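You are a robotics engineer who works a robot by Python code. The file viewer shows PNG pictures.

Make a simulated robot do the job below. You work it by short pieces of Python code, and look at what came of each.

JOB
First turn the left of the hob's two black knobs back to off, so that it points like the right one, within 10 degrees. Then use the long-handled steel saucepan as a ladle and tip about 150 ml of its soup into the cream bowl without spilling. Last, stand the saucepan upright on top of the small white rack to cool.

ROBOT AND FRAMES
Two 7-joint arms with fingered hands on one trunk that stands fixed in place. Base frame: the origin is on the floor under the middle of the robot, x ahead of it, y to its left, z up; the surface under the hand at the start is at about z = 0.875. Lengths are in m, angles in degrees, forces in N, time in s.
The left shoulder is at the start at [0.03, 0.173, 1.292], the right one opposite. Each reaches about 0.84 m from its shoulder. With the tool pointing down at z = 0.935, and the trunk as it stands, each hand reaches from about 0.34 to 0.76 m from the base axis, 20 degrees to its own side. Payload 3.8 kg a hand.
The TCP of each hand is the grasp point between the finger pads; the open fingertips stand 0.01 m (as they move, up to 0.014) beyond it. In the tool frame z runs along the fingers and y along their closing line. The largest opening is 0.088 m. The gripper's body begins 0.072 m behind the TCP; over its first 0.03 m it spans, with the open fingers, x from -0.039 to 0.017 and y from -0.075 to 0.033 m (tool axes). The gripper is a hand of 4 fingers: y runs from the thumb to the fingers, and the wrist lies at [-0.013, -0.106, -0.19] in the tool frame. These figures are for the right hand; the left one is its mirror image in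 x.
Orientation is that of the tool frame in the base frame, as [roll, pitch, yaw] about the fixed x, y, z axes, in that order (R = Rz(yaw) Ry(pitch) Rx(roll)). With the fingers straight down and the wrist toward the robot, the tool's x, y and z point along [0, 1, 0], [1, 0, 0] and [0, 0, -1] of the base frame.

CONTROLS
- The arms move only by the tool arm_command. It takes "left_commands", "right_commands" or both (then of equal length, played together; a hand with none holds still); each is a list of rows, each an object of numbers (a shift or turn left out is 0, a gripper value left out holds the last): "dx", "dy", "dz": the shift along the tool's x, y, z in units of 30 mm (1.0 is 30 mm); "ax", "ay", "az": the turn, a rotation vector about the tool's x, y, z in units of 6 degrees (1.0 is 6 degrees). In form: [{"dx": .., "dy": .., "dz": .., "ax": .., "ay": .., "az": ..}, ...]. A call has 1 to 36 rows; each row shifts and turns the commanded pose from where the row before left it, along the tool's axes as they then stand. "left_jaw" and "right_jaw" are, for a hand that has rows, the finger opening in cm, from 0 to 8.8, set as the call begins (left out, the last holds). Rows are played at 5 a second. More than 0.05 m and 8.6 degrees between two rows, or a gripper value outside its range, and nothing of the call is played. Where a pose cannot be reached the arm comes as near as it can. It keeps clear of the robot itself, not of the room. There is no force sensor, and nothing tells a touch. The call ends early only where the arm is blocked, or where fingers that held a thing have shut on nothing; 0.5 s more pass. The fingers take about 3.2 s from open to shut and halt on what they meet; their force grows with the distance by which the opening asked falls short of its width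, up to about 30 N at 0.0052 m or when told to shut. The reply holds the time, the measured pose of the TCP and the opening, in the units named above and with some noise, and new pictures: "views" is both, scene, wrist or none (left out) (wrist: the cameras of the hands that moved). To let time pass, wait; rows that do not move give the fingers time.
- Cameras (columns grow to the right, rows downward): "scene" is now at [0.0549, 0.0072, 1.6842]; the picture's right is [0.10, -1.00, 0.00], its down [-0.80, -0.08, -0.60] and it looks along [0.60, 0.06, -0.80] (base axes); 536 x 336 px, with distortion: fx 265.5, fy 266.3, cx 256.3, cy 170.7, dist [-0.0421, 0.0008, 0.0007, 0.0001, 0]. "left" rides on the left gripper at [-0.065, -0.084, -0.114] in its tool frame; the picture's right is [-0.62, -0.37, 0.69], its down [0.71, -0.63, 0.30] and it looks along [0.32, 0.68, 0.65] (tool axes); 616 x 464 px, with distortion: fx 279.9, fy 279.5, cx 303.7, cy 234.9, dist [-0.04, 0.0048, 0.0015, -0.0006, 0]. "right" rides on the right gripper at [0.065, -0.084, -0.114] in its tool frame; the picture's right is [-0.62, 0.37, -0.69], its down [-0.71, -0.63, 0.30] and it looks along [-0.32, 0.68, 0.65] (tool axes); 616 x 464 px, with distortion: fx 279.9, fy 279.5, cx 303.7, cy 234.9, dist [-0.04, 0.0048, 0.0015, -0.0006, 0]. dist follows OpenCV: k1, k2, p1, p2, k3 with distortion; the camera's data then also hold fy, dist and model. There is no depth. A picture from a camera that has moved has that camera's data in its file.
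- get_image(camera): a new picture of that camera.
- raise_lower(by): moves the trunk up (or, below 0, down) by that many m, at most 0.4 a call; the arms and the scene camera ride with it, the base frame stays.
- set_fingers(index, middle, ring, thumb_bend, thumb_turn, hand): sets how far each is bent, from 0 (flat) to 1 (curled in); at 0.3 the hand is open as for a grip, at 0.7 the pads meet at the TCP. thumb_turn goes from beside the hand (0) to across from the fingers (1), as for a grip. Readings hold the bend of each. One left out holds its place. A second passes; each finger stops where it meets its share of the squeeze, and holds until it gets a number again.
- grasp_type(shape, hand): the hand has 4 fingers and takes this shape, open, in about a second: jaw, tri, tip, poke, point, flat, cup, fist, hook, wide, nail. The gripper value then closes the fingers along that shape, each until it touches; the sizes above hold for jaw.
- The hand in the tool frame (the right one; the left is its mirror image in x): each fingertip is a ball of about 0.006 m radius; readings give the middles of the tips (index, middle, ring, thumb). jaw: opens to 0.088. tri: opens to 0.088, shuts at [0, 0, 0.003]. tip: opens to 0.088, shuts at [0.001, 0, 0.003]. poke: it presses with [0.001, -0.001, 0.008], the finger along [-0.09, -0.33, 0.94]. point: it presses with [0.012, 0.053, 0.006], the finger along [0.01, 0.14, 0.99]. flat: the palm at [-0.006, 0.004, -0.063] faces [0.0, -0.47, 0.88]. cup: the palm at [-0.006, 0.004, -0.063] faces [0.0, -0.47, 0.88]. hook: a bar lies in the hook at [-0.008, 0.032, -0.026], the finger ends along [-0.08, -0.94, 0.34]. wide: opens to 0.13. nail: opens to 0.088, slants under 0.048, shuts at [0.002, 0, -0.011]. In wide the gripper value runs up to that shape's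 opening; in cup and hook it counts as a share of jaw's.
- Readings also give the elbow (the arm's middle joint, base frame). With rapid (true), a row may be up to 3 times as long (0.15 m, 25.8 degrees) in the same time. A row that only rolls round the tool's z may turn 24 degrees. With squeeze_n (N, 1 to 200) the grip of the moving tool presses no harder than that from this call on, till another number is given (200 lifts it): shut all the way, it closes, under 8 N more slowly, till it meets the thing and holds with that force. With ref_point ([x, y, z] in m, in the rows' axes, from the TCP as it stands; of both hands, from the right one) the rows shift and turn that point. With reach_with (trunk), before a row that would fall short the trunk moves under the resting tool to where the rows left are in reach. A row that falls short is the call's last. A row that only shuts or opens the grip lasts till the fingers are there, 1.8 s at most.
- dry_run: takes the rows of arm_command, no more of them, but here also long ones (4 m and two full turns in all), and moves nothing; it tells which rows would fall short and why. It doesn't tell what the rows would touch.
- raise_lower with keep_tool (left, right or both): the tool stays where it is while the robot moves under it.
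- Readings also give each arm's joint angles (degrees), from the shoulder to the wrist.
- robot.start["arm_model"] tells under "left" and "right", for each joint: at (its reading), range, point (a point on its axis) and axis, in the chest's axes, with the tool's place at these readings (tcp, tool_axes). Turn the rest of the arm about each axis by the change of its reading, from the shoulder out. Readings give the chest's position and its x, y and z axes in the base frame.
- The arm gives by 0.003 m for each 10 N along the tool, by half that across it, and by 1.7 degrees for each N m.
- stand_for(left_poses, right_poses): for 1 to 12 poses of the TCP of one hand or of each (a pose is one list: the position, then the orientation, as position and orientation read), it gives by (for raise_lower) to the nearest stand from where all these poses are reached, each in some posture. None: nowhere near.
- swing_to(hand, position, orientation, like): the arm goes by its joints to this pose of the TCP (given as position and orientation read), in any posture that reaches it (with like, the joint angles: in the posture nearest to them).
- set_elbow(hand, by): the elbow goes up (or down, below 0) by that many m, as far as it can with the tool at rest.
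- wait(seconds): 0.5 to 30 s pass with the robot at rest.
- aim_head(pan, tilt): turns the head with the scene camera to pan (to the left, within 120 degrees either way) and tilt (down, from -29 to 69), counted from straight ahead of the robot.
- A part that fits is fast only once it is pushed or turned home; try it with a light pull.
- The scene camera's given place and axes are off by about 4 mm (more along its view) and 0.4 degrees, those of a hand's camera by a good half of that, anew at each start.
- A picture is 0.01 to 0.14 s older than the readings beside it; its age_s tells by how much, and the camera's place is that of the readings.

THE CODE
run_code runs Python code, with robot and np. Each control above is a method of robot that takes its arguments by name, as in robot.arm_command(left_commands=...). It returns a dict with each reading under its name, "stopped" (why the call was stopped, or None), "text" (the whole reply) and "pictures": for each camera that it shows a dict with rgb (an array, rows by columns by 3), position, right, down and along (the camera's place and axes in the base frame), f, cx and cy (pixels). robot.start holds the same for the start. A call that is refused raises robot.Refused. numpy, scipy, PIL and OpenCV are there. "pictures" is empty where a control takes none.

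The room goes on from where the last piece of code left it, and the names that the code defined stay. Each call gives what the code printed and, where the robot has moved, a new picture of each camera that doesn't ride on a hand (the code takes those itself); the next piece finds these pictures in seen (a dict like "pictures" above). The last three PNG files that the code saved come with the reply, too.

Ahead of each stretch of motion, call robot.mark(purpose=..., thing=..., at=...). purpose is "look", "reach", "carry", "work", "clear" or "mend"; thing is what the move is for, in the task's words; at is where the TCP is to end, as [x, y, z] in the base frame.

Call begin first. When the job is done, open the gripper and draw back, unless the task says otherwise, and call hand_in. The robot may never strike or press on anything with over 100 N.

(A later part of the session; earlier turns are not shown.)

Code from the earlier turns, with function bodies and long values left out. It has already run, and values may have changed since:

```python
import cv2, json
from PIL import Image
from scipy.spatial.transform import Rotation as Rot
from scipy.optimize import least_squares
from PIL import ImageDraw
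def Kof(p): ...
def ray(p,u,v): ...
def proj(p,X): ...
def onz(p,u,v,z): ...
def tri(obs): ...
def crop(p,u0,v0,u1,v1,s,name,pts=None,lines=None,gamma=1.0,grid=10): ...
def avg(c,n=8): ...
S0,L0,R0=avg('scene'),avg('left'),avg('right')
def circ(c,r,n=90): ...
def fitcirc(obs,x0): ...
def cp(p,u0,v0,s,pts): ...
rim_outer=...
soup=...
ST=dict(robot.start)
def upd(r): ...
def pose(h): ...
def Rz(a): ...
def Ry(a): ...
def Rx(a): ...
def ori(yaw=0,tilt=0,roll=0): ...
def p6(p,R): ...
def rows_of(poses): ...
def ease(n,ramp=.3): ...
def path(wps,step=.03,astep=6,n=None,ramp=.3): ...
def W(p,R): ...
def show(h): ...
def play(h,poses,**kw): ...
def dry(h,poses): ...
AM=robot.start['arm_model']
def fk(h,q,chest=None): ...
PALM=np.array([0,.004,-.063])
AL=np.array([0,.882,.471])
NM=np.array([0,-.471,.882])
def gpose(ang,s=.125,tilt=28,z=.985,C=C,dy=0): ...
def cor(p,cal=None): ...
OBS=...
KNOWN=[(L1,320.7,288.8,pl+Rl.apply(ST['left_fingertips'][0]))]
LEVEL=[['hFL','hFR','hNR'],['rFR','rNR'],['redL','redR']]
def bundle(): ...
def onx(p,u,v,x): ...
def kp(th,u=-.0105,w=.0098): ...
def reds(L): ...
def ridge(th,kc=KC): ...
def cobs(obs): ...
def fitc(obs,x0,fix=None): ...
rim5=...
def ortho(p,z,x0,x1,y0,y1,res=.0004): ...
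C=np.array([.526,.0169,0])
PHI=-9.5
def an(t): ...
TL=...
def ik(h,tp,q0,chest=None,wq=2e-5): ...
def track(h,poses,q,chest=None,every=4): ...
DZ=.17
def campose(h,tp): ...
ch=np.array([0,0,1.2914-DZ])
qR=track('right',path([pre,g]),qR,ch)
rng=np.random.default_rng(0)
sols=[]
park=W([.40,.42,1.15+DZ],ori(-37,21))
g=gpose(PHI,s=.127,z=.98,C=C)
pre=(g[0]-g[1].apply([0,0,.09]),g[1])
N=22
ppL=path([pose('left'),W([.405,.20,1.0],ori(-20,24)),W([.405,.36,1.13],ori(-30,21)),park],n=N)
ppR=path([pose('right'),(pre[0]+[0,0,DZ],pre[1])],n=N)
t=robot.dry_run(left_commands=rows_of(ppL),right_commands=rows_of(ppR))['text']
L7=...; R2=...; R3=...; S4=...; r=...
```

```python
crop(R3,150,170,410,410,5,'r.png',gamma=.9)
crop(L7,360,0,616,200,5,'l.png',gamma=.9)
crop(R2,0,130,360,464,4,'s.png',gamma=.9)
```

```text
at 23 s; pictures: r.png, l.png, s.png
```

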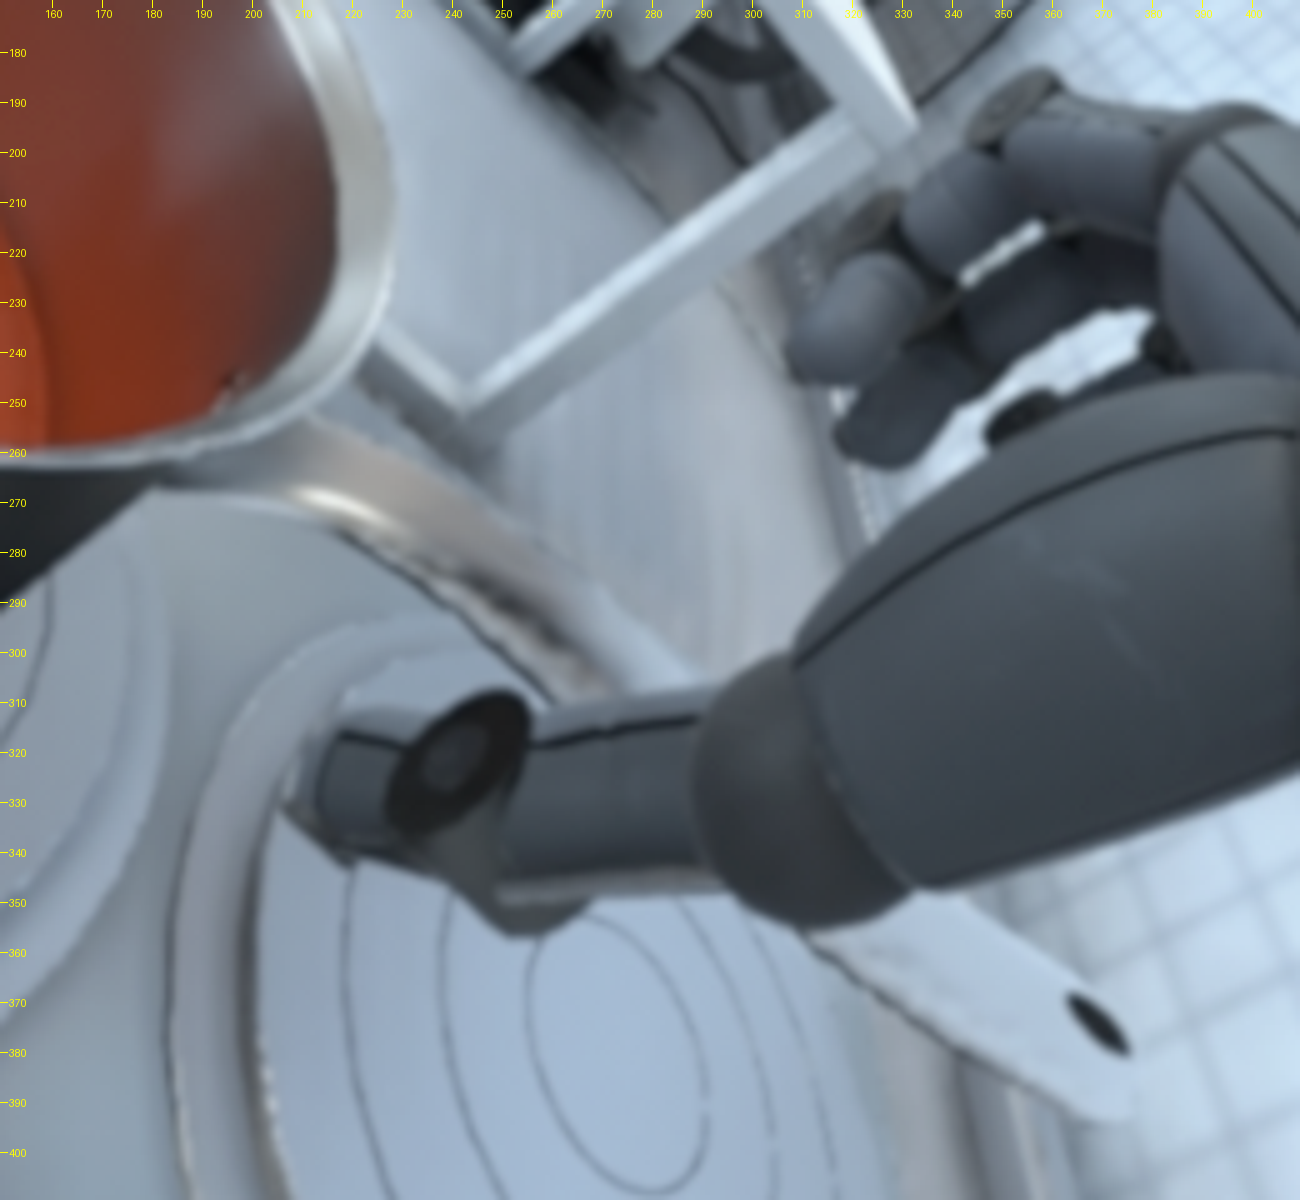

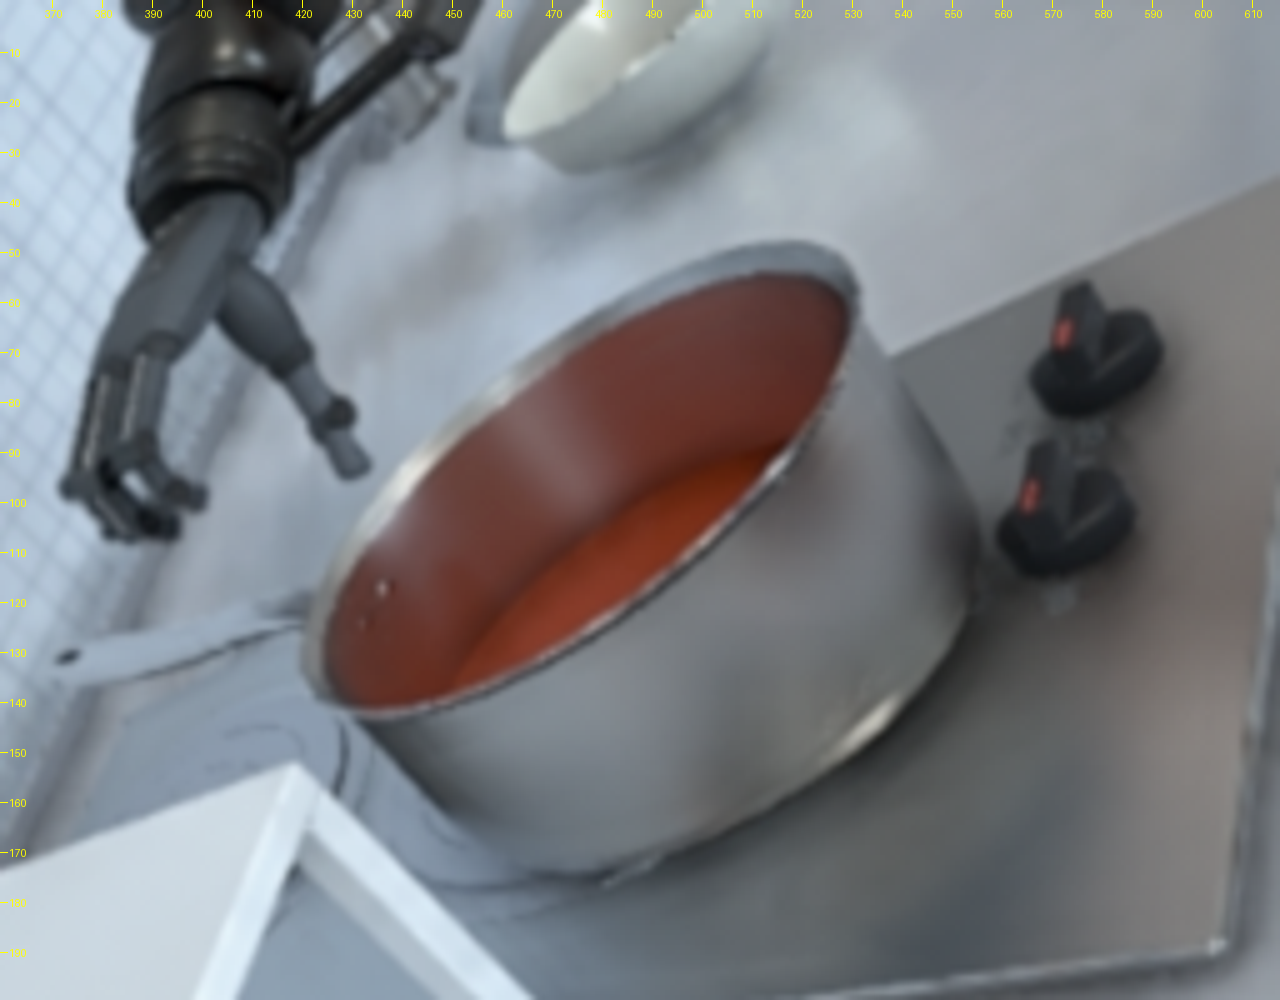

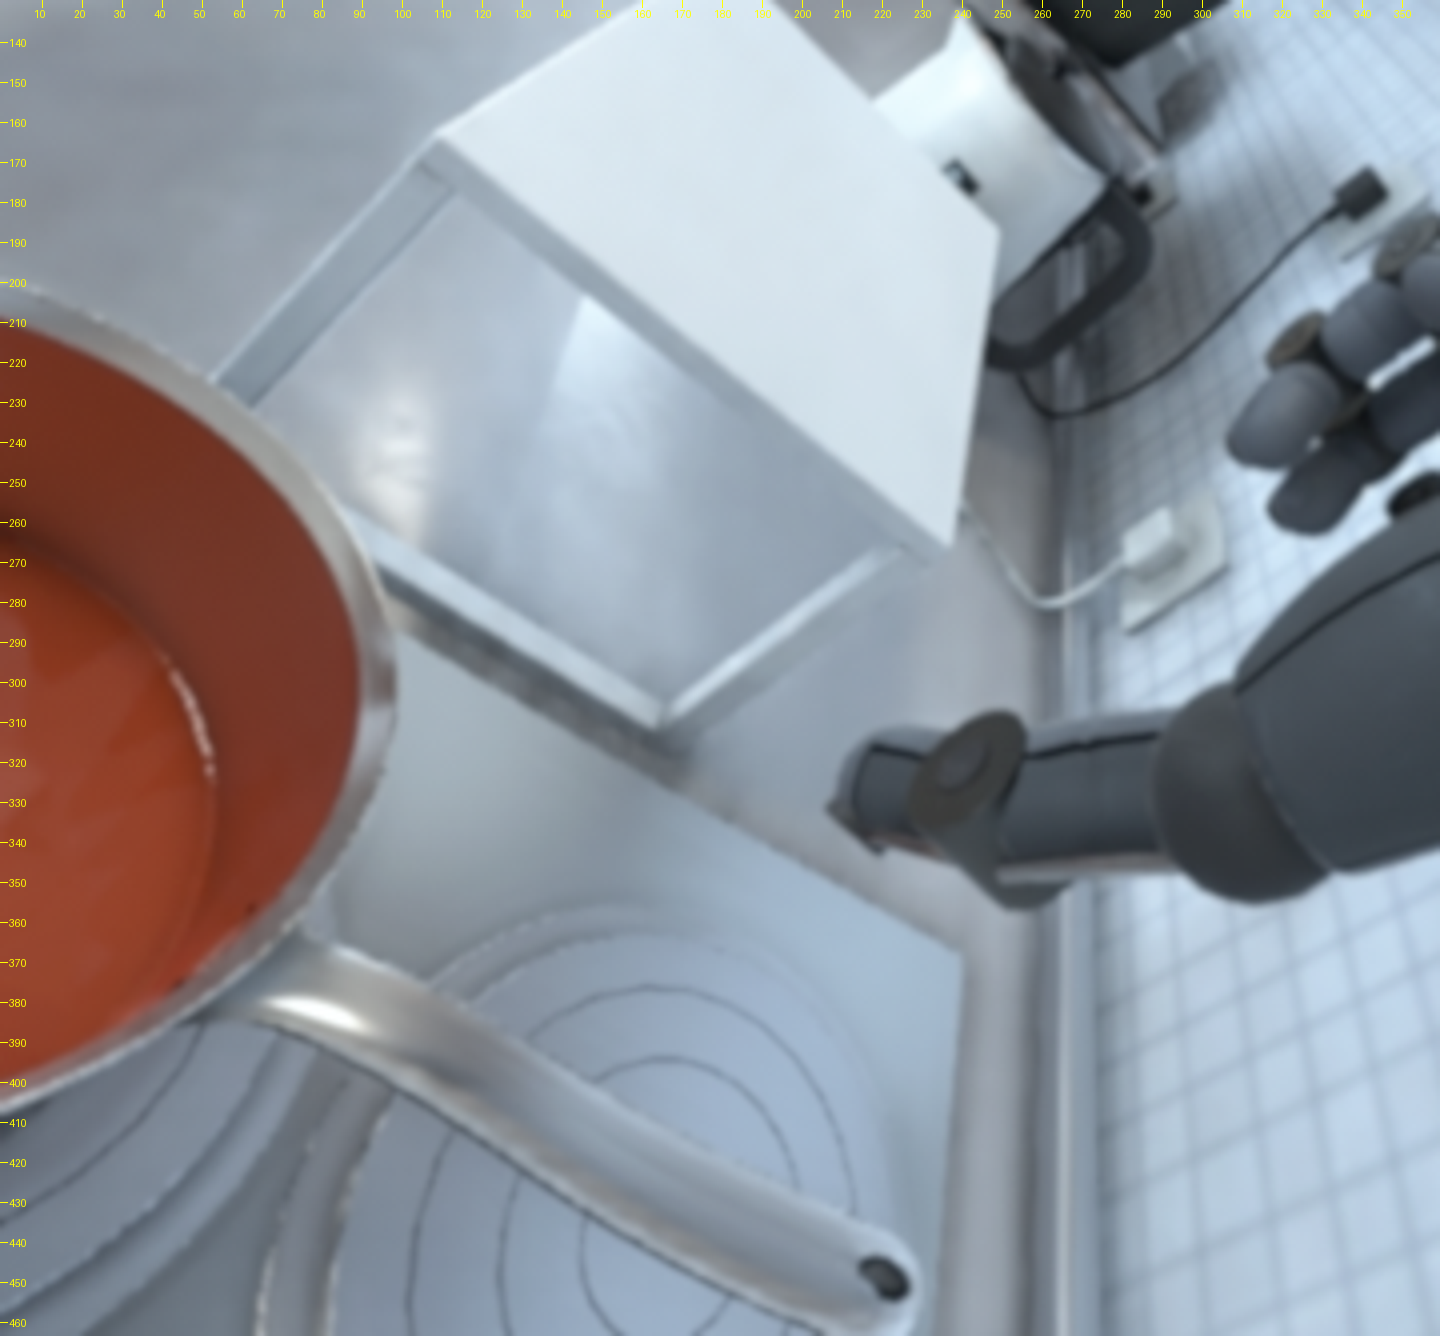

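```python
OBS['hole']+= [(R3,369,374.2),(R2,220.7,449.2),(L7,373,131)]
OBS['rFR']+=[(R3,333,194.5),(R2,236.8,266.5),(L7,335.5,183)]
OBS['rNR']+=[(R3,217.5,51.5),(R2,109,162.3),(L7,418.7,152)]
OBS['hFL']+=[(R2,240,367.5)]
OBS['redR']+=[(L7,572,66)]
OBS['rFL']=[(S0,143.3,123.4),(R2,249.5,187),(S4,126,83.2)]
OBS['rNL']=[(S0,122,166),(L7,326,370),(S4,98.3,126.5)]
OBS['rFR'].append((S4,220.5,87.5)); OBS['rNR'].append((S4,206.7,134))
LEVEL[1]+=['rFL','rNL']
pr,Rr=pose('right'); KNOWN.append((R3,316,237,pr+Rr.apply(ST['right_fingertips'][0])))
print(proj(R3,KNOWN[-1][3]))
X=bundle()
rim6=cp(R2,0,130,4,[(5,275),(130,332),(250,410),(340,505),(390,610),(396,700),(370,810),(310,905),(200,1000),(100,1065),(5,1112)])+cp(R3,150,170,5,[(335,5),(380,110),(397,210),(385,310),(330,395),(250,437),(130,462),(10,467)])+cp(R3,0,0,2,[(70,2),(200,97),(320,200),(400,295),(200,513),(100,482),(5,440)])+cp(L7,360,0,5,[(790,240),(858,290),(840,380),(770,485),(660,585),(520,675),(380,719),(302,660),(330,570),(400,465),(520,360),(660,277)])
rim,sd=fitc(rim_outer+rim5+rim6,[.525,.015,.975,.09]); print('rim',rim,sd)
soup2=cp(R3,0,0,2,[(5,213),(100,255),(200,320),(278,397),(312,460),(319,505)])+cp(R2,0,130,4,[(5,548),(90,600),(175,678),(212,775),(205,870),(160,970)])+cp(L7,360,0,5,[(770,452),(690,480),(600,530),(520,595),(460,670)])
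print('soup',fitc(soup+soup2,[.525,.015,.92,.08]),fitc(soup2,[.525,.015,.92,.08]))
print('soup',fitc(soup+soup2,[.525,.015,.92,.08],{0:rim[0],1:rim[1]}),fitc(soup2,[.525,.015,.92,.08],{0:rim[0],1:rim[1]}))
def planeview(p,o,e1,e2,r1,r2,res=.0002):
    A,B=np.meshgrid(np.arange(r1[0],r1[1],res),np.arange(r2[1],r2[0],-res))
    uv=proj(cor(p),o+A.reshape(-1,1)*e1+B.reshape(-1,1)*e2).reshape(*A.shape,2).astype(np.float32)
    im=Image.fromarray(cv2.remap(p['rgb'],uv[...,0],uv[...,1],cv2.INTER_CUBIC)); d=ImageDraw.Draw(im)
    for a in np.arange(np.ceil(r1[0]*100)/100,r1[1],.01):
        for b in np.arange(np.ceil(r2[0]*100)/100,r2[1],.01):
            x,y=(a-r1[0])/res,(r2[1]-b)/res; d.ellipse([x-1,y-1,x+1,y+1],fill=(255,255,0))
        d.text((x-10,0),'%.2f'%a,fill=(255,255,0))
    for b in np.arange(np.ceil(r2[0]*100)/100,r2[1],.01): d.text((0,(r2[1]-b)/res-5),'%.2f'%b,fill=(255,255,0))
    return np.array(im)
C=np.array([rim[0],rim[1],0]); PHI=np.degrees(np.arctan2(*(X['hole']-C)[1::-1])); print(PHI); hd=Rz(PHI).apply([1,0,0]); EZ=np.array([0,0,1.])
Image.fromarray(np.vstack([planeview(p,C,hd,EZ,(.06,.27),(.94,1.01)) for p in (R3,L7)]+[planeview(R2,C+EZ*.973,hd,np.cross(EZ,hd),(.06,.27),(-.03,.03))])).save('s.png')
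for p in (R3,L7,R2,L0,R0):
    d=cor(p)['position']-C-EZ*.972; print(np.degrees(np.arctan2(d[2],d@np.cross(EZ,hd))))
```

```text
[[316.3949 236.9933]]
scene [-0.2185 -0.1017  0.5396] [0.1433 0.3622 0.0185]
left [ 1.0918 -1.522  -1.2696] [0.0891 0.0608 0.0385]
right [ 0.2072 -0.1231  0.0178] [-0.0062 -0.1059  0.029 ]
hole [ 0.7685 -0.0244  0.9866]
hFL [0.878  0.1596 0.8801]
hFR [ 0.8783 -0.1292  0.8801]
hNR [ 0.3828 -0.128   0.8801]
rFR [0.7195 0.1754 1.0319]
rNR [0.5227 0.1754 1.0321]
redL [0.4342 0.004  0.9084]
redR [ 0.4256 -0.055   0.9082]
rFL [0.7188 0.4713 1.0319]
rNL [0.524  0.4697 1.0318]
rms 0.7172603533312585 max 2.053706270182971
rim [0.526  0.0166 0.9813 0.0894] 1.0150728791389403
soup (array([0.5287, 0.0177, 0.9103, 0.0786]), np.float64(1.6414502087978018)) (array([0.5279, 0.016 , 0.9077, 0.0828]), np.float64(0.8746751159002645))
soup (array([0.526 , 0.0166, 0.9086, 0.0817]), np.float64(1.761220016731628)) (array([0.526 , 0.0166, 0.906 , 0.0846]), np.float64(1.0854035172609258))
-9.587187099750727
148.9692019534396
34.639663229106546
120.51442410845362
75.7724747123079
112.48454785849727
at 23 s; pictures: s.png
```

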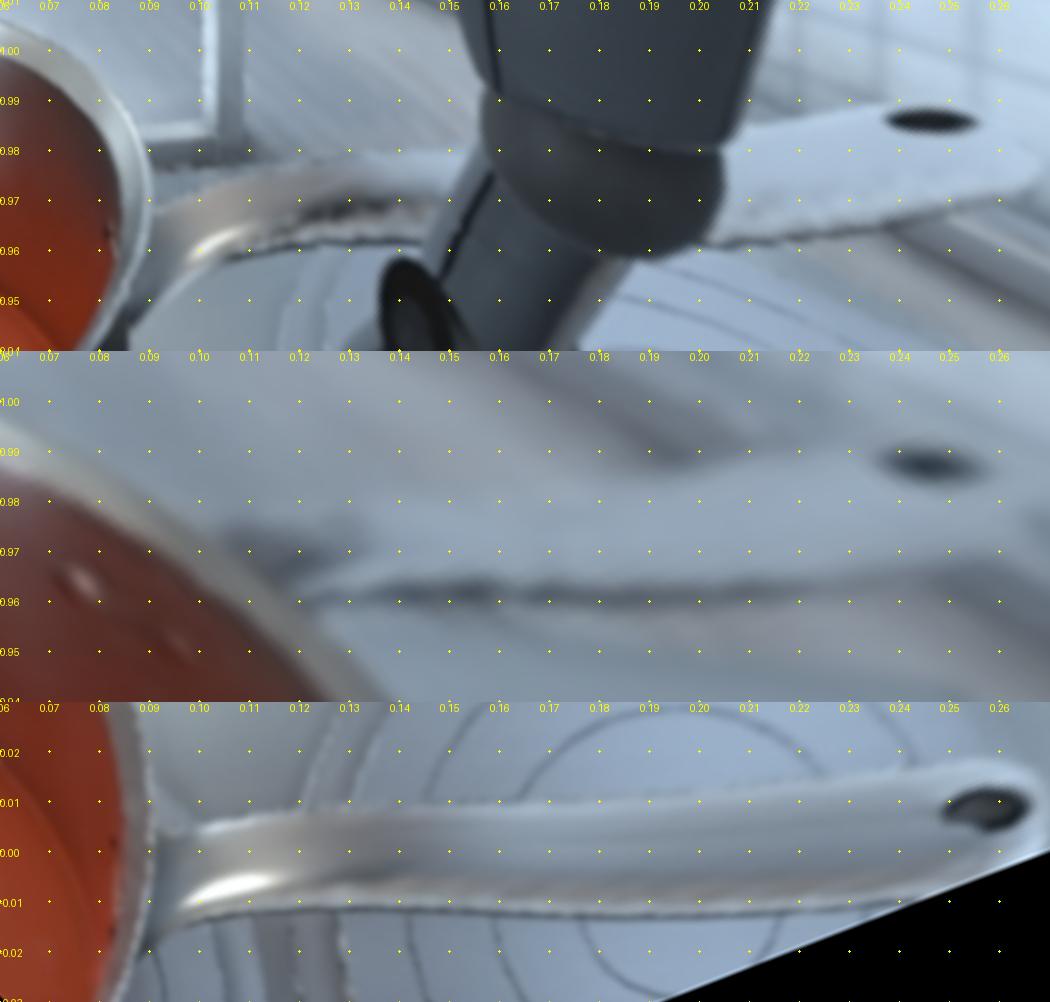

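```python
Rg=ori(90+PHI,28); fw=Rg.apply(AL)
pg=C+hd*.128+EZ*.9798-Rg.apply(PALM+.010*AL); g=(pg,Rg)
pp=path([pose('right'),(pg+EZ*.045-fw*.011,Rg),(pg+EZ*.02-fw*.002,Rg),g],step=.012)
robot.mark(purpose='reach',thing='long-handled steel saucepan',at=list(map(float,pg)))
if dry('right',pp)['text'].startswith('every'): play('right',pp)
def snap():
    out=[]
    for c in ('scene','left','right'):
        q=avg(c,6); q['cam']=c; out.append(q)
    return out
S5,L8,R4=snap()
Image.fromarray(R4['rgb']).resize((1232,928),Image.LANCZOS).save('r.png')
crop(L8,350,20,490,160,7,'l.png',gamma=.8)
crop(S5,245,80,365,150,9,'s.png',gamma=.8)
```

```text
every row is in reach
right fingertips at the last pose, as now bent (base frame): [[0.65, 0.03, 0.947], [0.667, 0.033, 0.943], [0.681, 0.025, 0.946], [0.63, -0.019, 0.902]]
err mm [ 0.1709  0.2427 -0.7144] deg [0.0166 0.0986 0.0872]
right t 25.4 [0.6551, 0.0113, 0.9216] [152.0, -0.1, 170.5] w 0.0551 bend [0.59, 0.52, 0.57, 0.42, 0.86] 
  q [14.7, 85.9, 46.9, 35.0, -1.7, 59.7, -92.3] elbow [0.35, -0.2255, 1.1017] chest [0.0002, 0.0016, 1.1236] 
  tips [[0.0066, 0.0278, -0.0138], [-0.0087, 0.0306, -0.0078], [-0.0246, 0.0269, -0.0132], [0.0187, -0.0391, 0.0017]]
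at 25 s; pictures: scene, r.png, l.png, s.png
```

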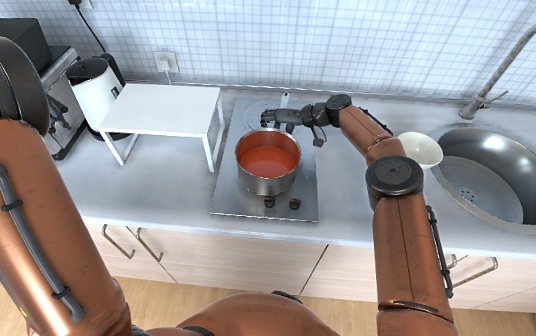

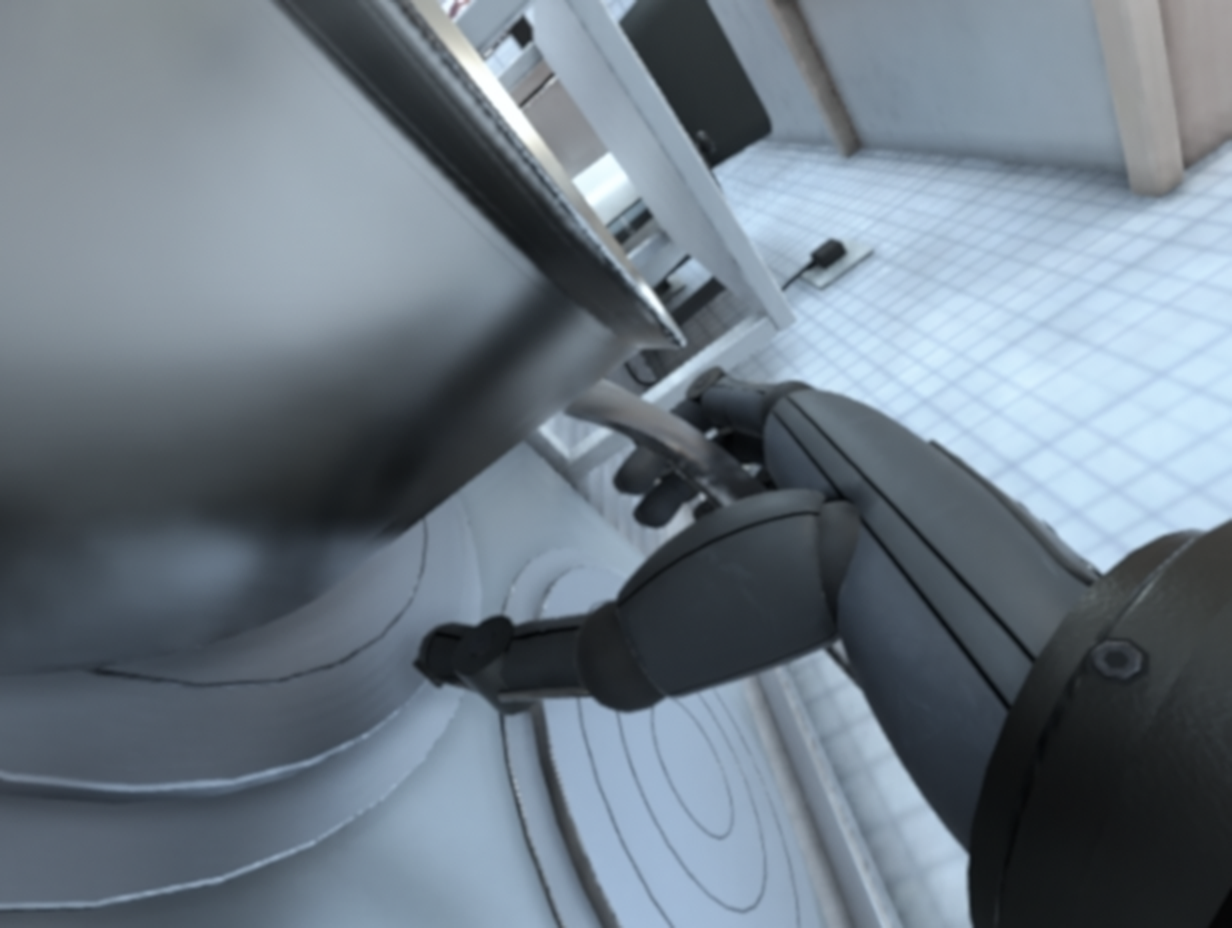

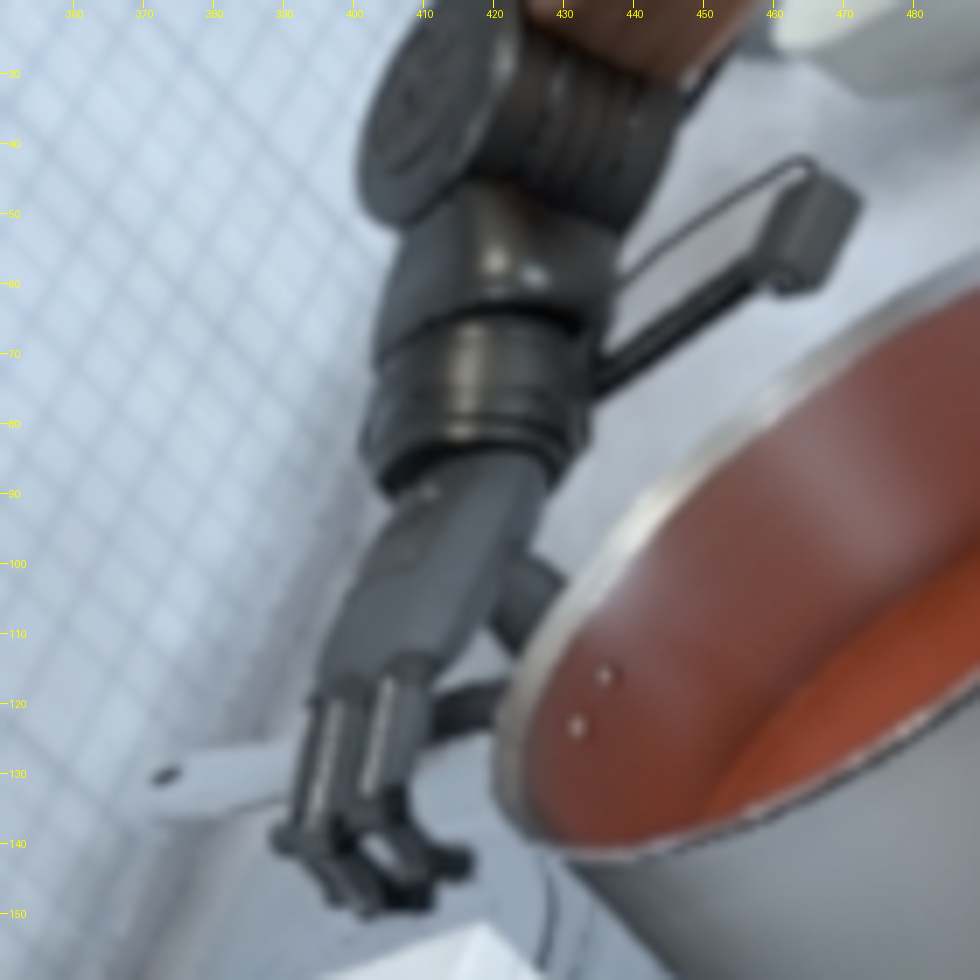

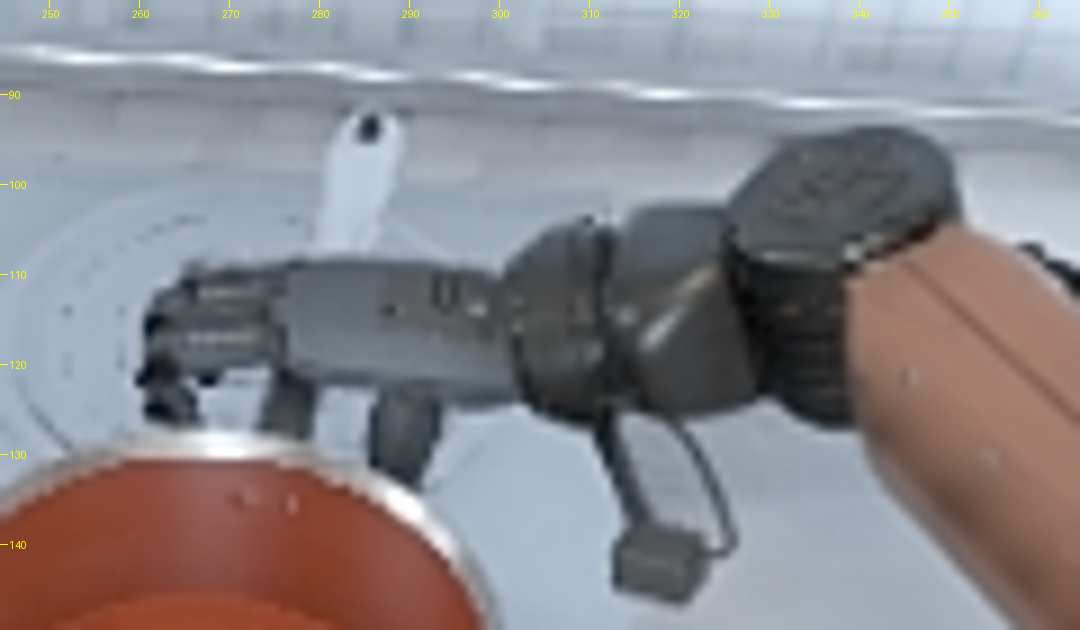

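```python
robot.mark(purpose='reach',thing='long-handled steel saucepan',at=list(map(float,pg)))
r=upd(robot.set_fingers(index=1,middle=1,ring=1,hand='right')); print(r['text']); print(an(ST['right_fingertips']))
S6,L9,R5=snap()
crop(R5,240,150,440,330,6,'r.png',gamma=.6)
crop(L9,360,70,460,170,9,'l.png',gamma=.7)
```

```text
time: 26.7
left_position: [0.4016, 0.418, 1.1508]
left_orientation: [158.9, 0.3, 53.0]
left_grip_width: 0.0
left_shape: poke
left_bend: [0.71, 0.93, 0.95, 1.0, 1.0]
left_fingertips: [[-0.0017, -0.0004, 0.0028], [0.0072, -0.0039, -0.0391], [0.021, -0.0064, -0.0455], [-0.0057, -0.002, -0.0348]]
left_joint angles: [-16.6, 31.2, -91.9, 97.2, -102.0, -95.7, 56.2]
left_elbow: [0.1986, 0.2575, 1.3844]
right_position: [0.6552, 0.0113, 0.9219]
right_orientation: [152.0, -0.1, 170.4]
right_grip_width: 0.0371
right_shape: fingers
right_bend: [0.86, 0.84, 0.84, 0.36, 0.87]
right_fingertips: [[0.0043, 0.0, -0.0306], [-0.0086, -0.0014, -0.0254], [-0.0215, -0.0038, -0.0292], [0.0187, -0.0391, 0.0017]]
right_joint angles: [14.7, 85.9, 46.9, 35.0, -1.7, 59.6, -92.3]
right_elbow: [0.35, -0.2255, 1.1017]
trunk travel left (down, up): [-0.129, 0.461]
chest position: [0.0002, 0.0016, 1.1236]
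chest axes: [[1.0, 0.0, -0.0003], [0.0, 1.0, -0.0001], [0.0003, 0.0001, 1.0]]
head pan, tilt: [5.5, 53.0]
[[ 0.0043  0.0117  0.0305]
 [-0.0086  0.0129  0.0357]
 [-0.0215  0.009   0.0335]
 [ 0.0187 -0.0075  0.0774]]
at 27 s; pictures: scene, r.png, l.png
```

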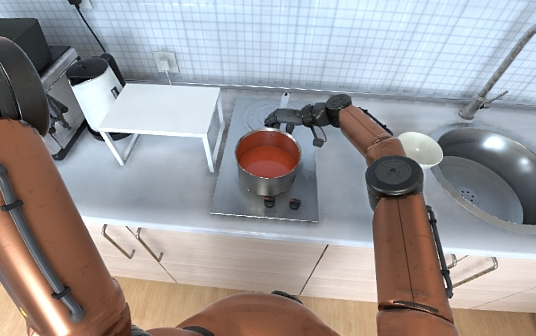

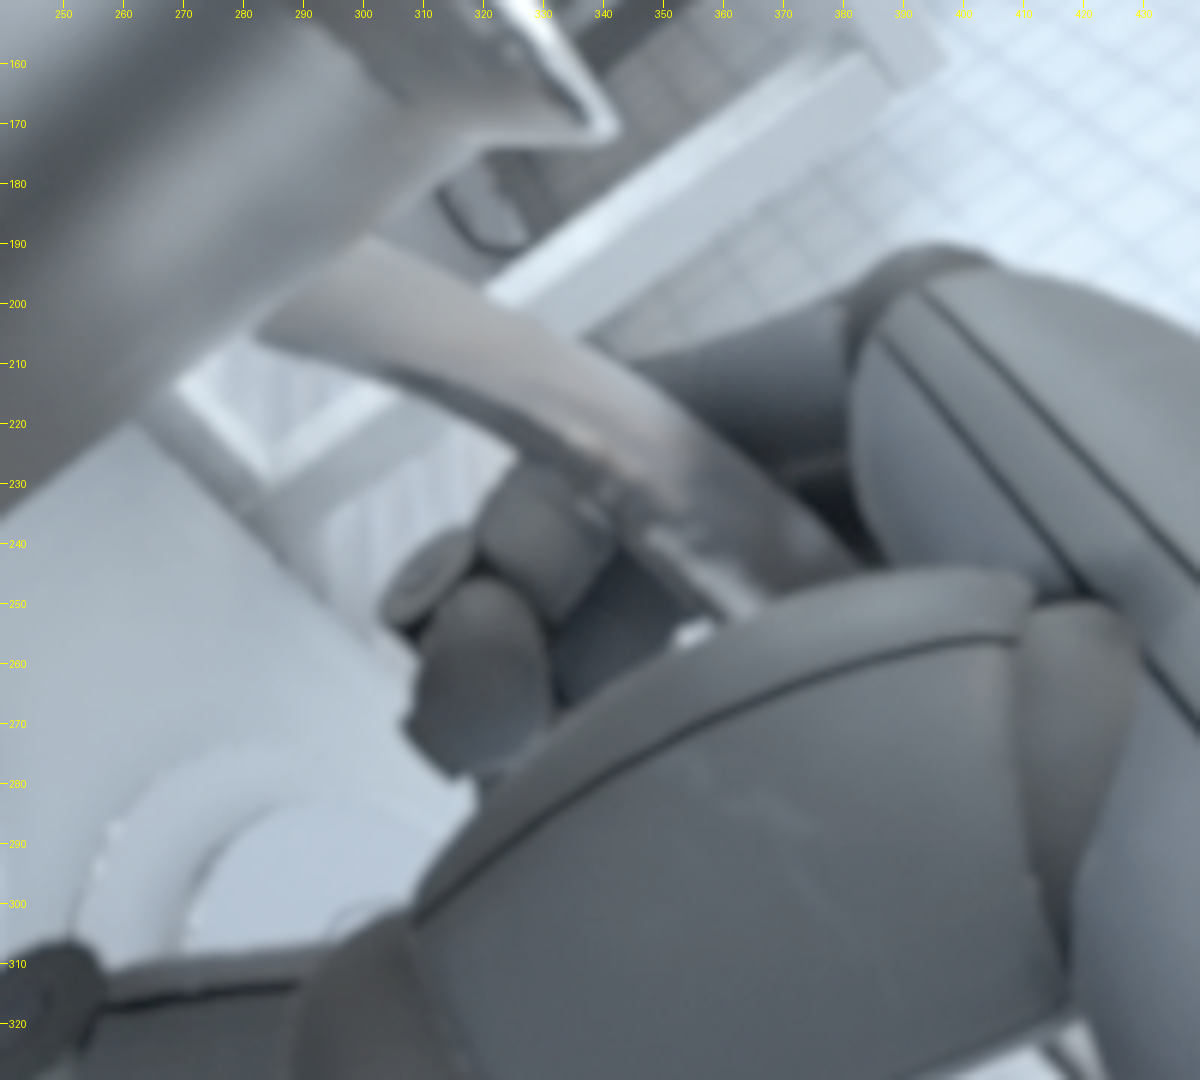

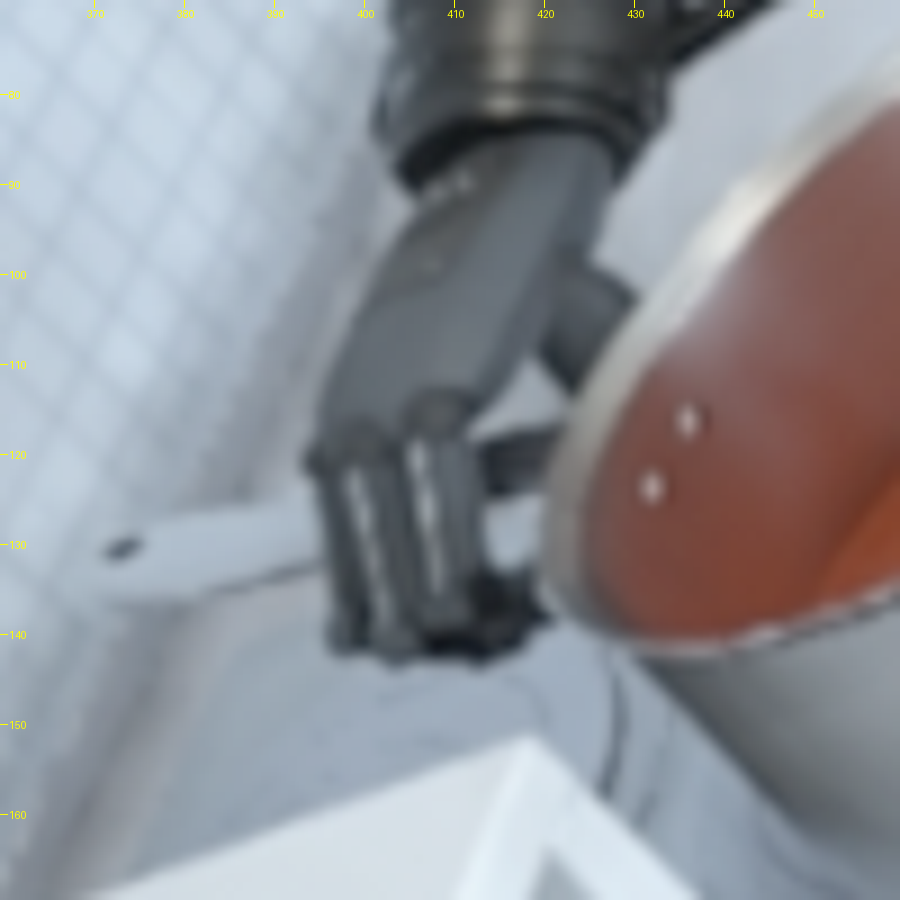

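```python
r=robot.get_image(camera='right'); print([k for k in r], r['text'][:300])
r=upd(robot.set_fingers(index=1,middle=1,ring=1,thumb_bend=1,thumb_turn=.8,hand='right')); show('right'); print(an(ST['right_fingertips']))
r=upd(robot.wait(seconds=1.2)); show('right'); print(an(ST['right_fingertips']))
S6,L9,R5=snap()
crop(R5,200,150,440,370,5,'r.png',gamma=.6)
crop(L9,360,70,460,170,9,'l.png',gamma=.7)
crop(S6,245,80,325,150,12,'s.png',gamma=.8)
```

```text
['stopped', 'text', 'taken', 'pictures'] taken
right t 28.0 [0.6549, 0.0114, 0.9209] [152.0, -0.2, 170.4] w 0.0256 bend [1.0, 1.0, 0.93, 0.96, 0.83] 
  q [14.7, 86.0, 46.9, 34.9, -1.7, 59.7, -92.5] elbow [0.3481, -0.2249, 1.1021] chest [0.0004, 0.0016, 1.1236] 
  tips [[0.0048, -0.0027, -0.0479], [-0.0087, -0.0063, -0.0499], [-0.0205, -0.0165, -0.0404], [0.0185, 0.0233, -0.0226]]
[[ 0.0048  0.0012  0.0165]
 [-0.0087 -0.0029  0.0164]
 [-0.0205 -0.0074  0.0296]
 [ 0.0185  0.0361  0.0265]]
right t 29.2 [0.6549, 0.0116, 0.9213] [152.0, 0.0, 170.4] w 0.0251 bend [1.0, 1.0, 0.93, 0.96, 0.82] 
  q [14.7, 86.0, 46.9, 34.9, -1.6, 59.8, -92.5] elbow [0.3481, -0.2249, 1.1021] chest [0.0004, 0.0016, 1.1236] 
  tips [[0.0052, -0.0036, -0.0477], [-0.0078, -0.0061, -0.0478], [-0.0205, -0.0165, -0.0404], [0.0182, 0.0253, -0.0233]]
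[[ 0.0052  0.0005  0.0171]
 [-0.0078 -0.0017  0.0182]
 [-0.0205 -0.0074  0.0296]
 [ 0.0182  0.0375  0.025 ]]
at 29 s; pictures: scene, r.png, l.png, s.png
```

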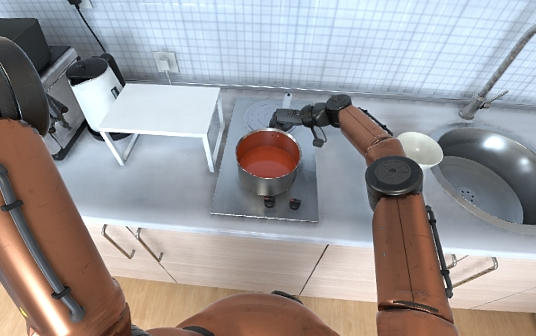

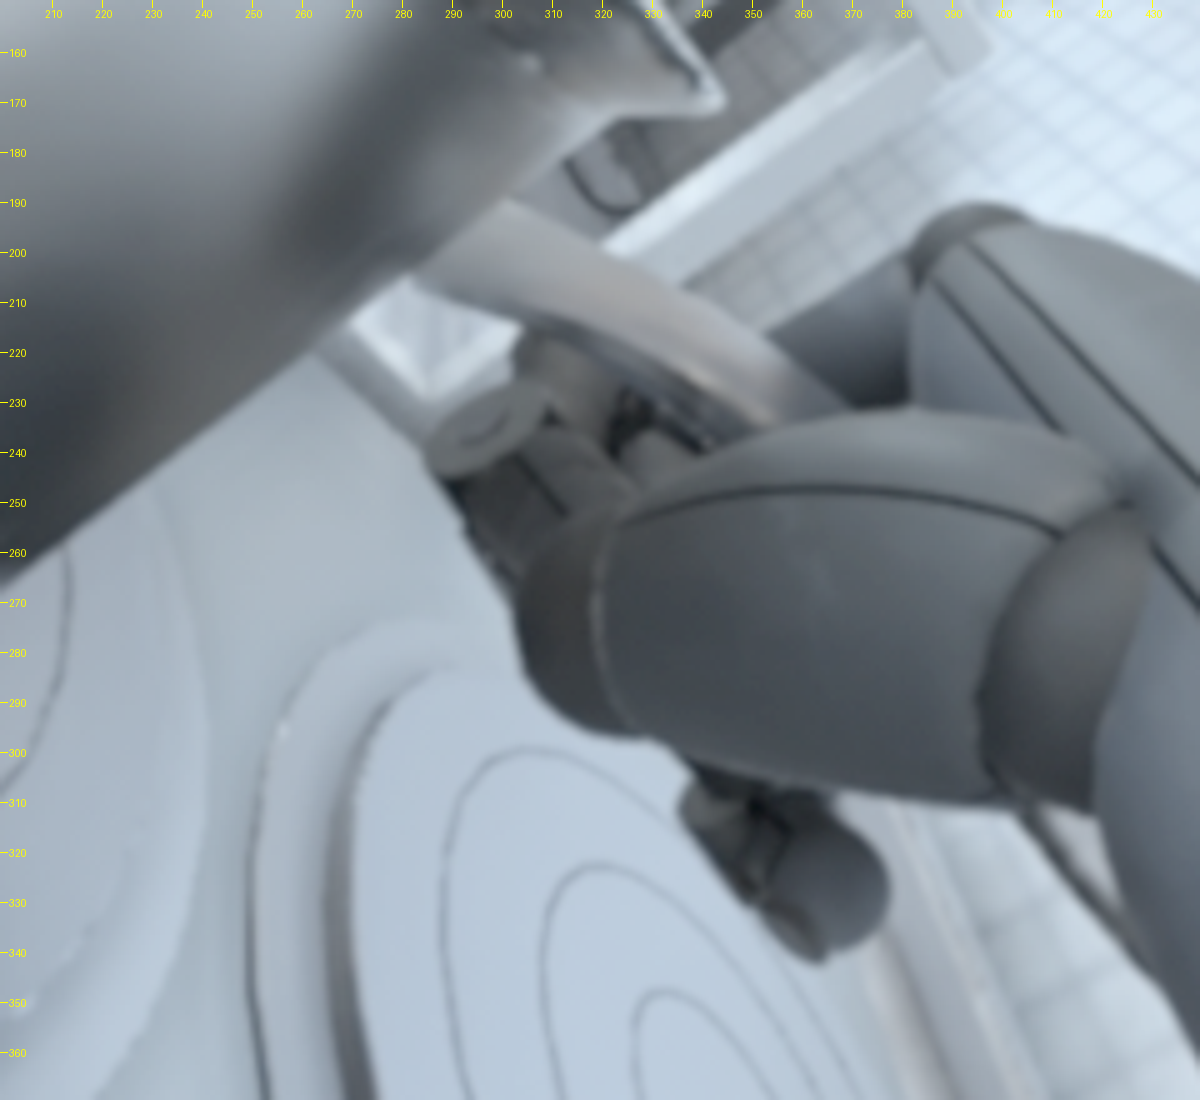

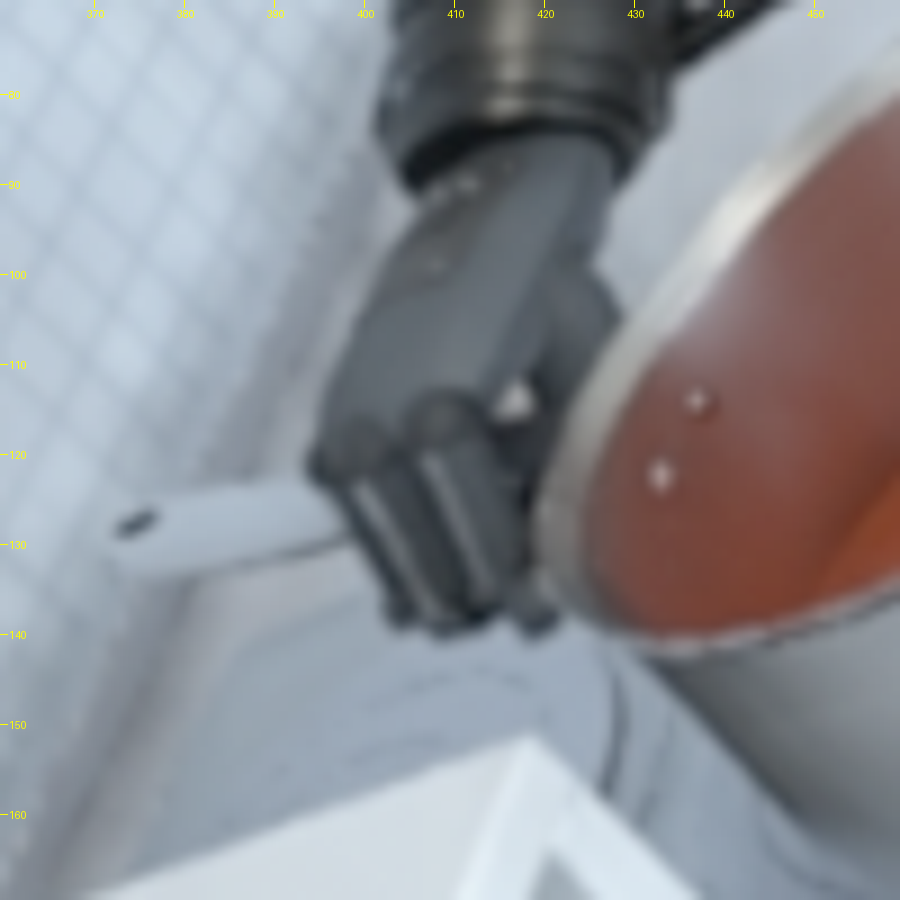

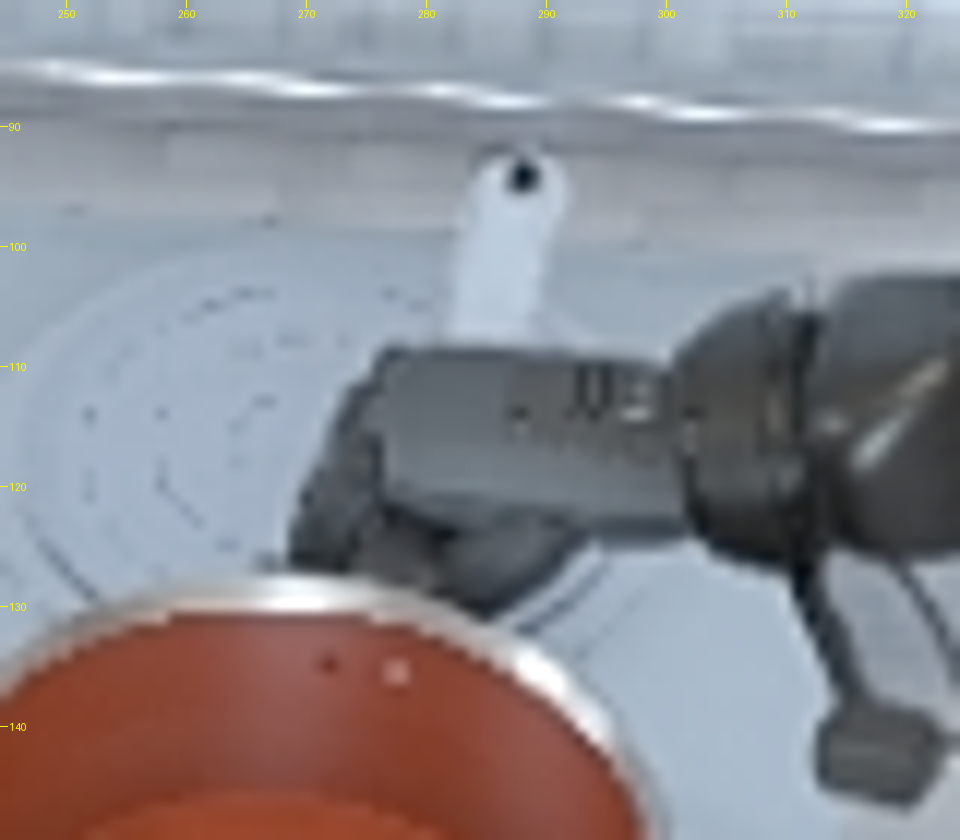

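```python
GP=PALM+.008*AL+.007*NM   # handle centre in the hand
def hand_at(gp,phi,pitch=0,roll=0):
    # gp: grip point; phi: handle azimuth; pitch>0 tips the pan's far lip down
    R=Rz(phi)*Ry(-pitch)*Rx(roll)*ori(90,28)
    return np.array(gp,float)-R.apply(GP),R
p,R=pose('right'); gp0=p+R.apply(GP); print(gp0,hand_at(gp0,PHI)[0])
tg=hand_at(gp0+[0,0,.028],PHI,-4)
robot.mark(purpose='carry',thing='long-handled steel saucepan',at=list(map(float,tg[0])))
play('right',path([pose('right'),tg],n=8,ramp=.45)); print(an(ST['right_fingertips']))
S7,L10,R6=snap()
Image.fromarray(R6['rgb']).resize((1232,928),Image.LANCZOS).save('r.png')
crop(L10,340,0,616,200,5,'l.png',gamma=.9)
crop(S7,220,70,340,215,7,'s.png',gamma=.9)
```

```text
[ 0.6519 -0.0062  0.9718] [0.6549 0.0116 0.9213]
err mm [-2.2232 -1.6873  1.677 ] deg [ 0.1798 -0.7398  0.1681]
right t 31.8 [0.6492, 0.0105, 0.9511] [151.7, -3.3, 170.6] w 0.0257 bend [1.0, 1.0, 0.93, 0.96, 0.82] 
  q [14.3, 82.9, 46.6, 36.2, -0.8, 61.8, -87.6] elbow [0.3491, -0.229, 1.1185] chest [0.0004, 0.0015, 1.1236] 
  tips [[0.0052, -0.0044, -0.0487], [-0.0078, -0.0061, -0.0478], [-0.0205, -0.0165, -0.0404], [0.0182, 0.0253, -0.0233]]
[[ 0.0052 -0.0007  0.0166]
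 [-0.0078 -0.0017  0.0182]
 [-0.0205 -0.0074  0.0296]
 [ 0.0182  0.0375  0.025 ]]
at 32 s; pictures: scene, r.png, l.png, s.png
```

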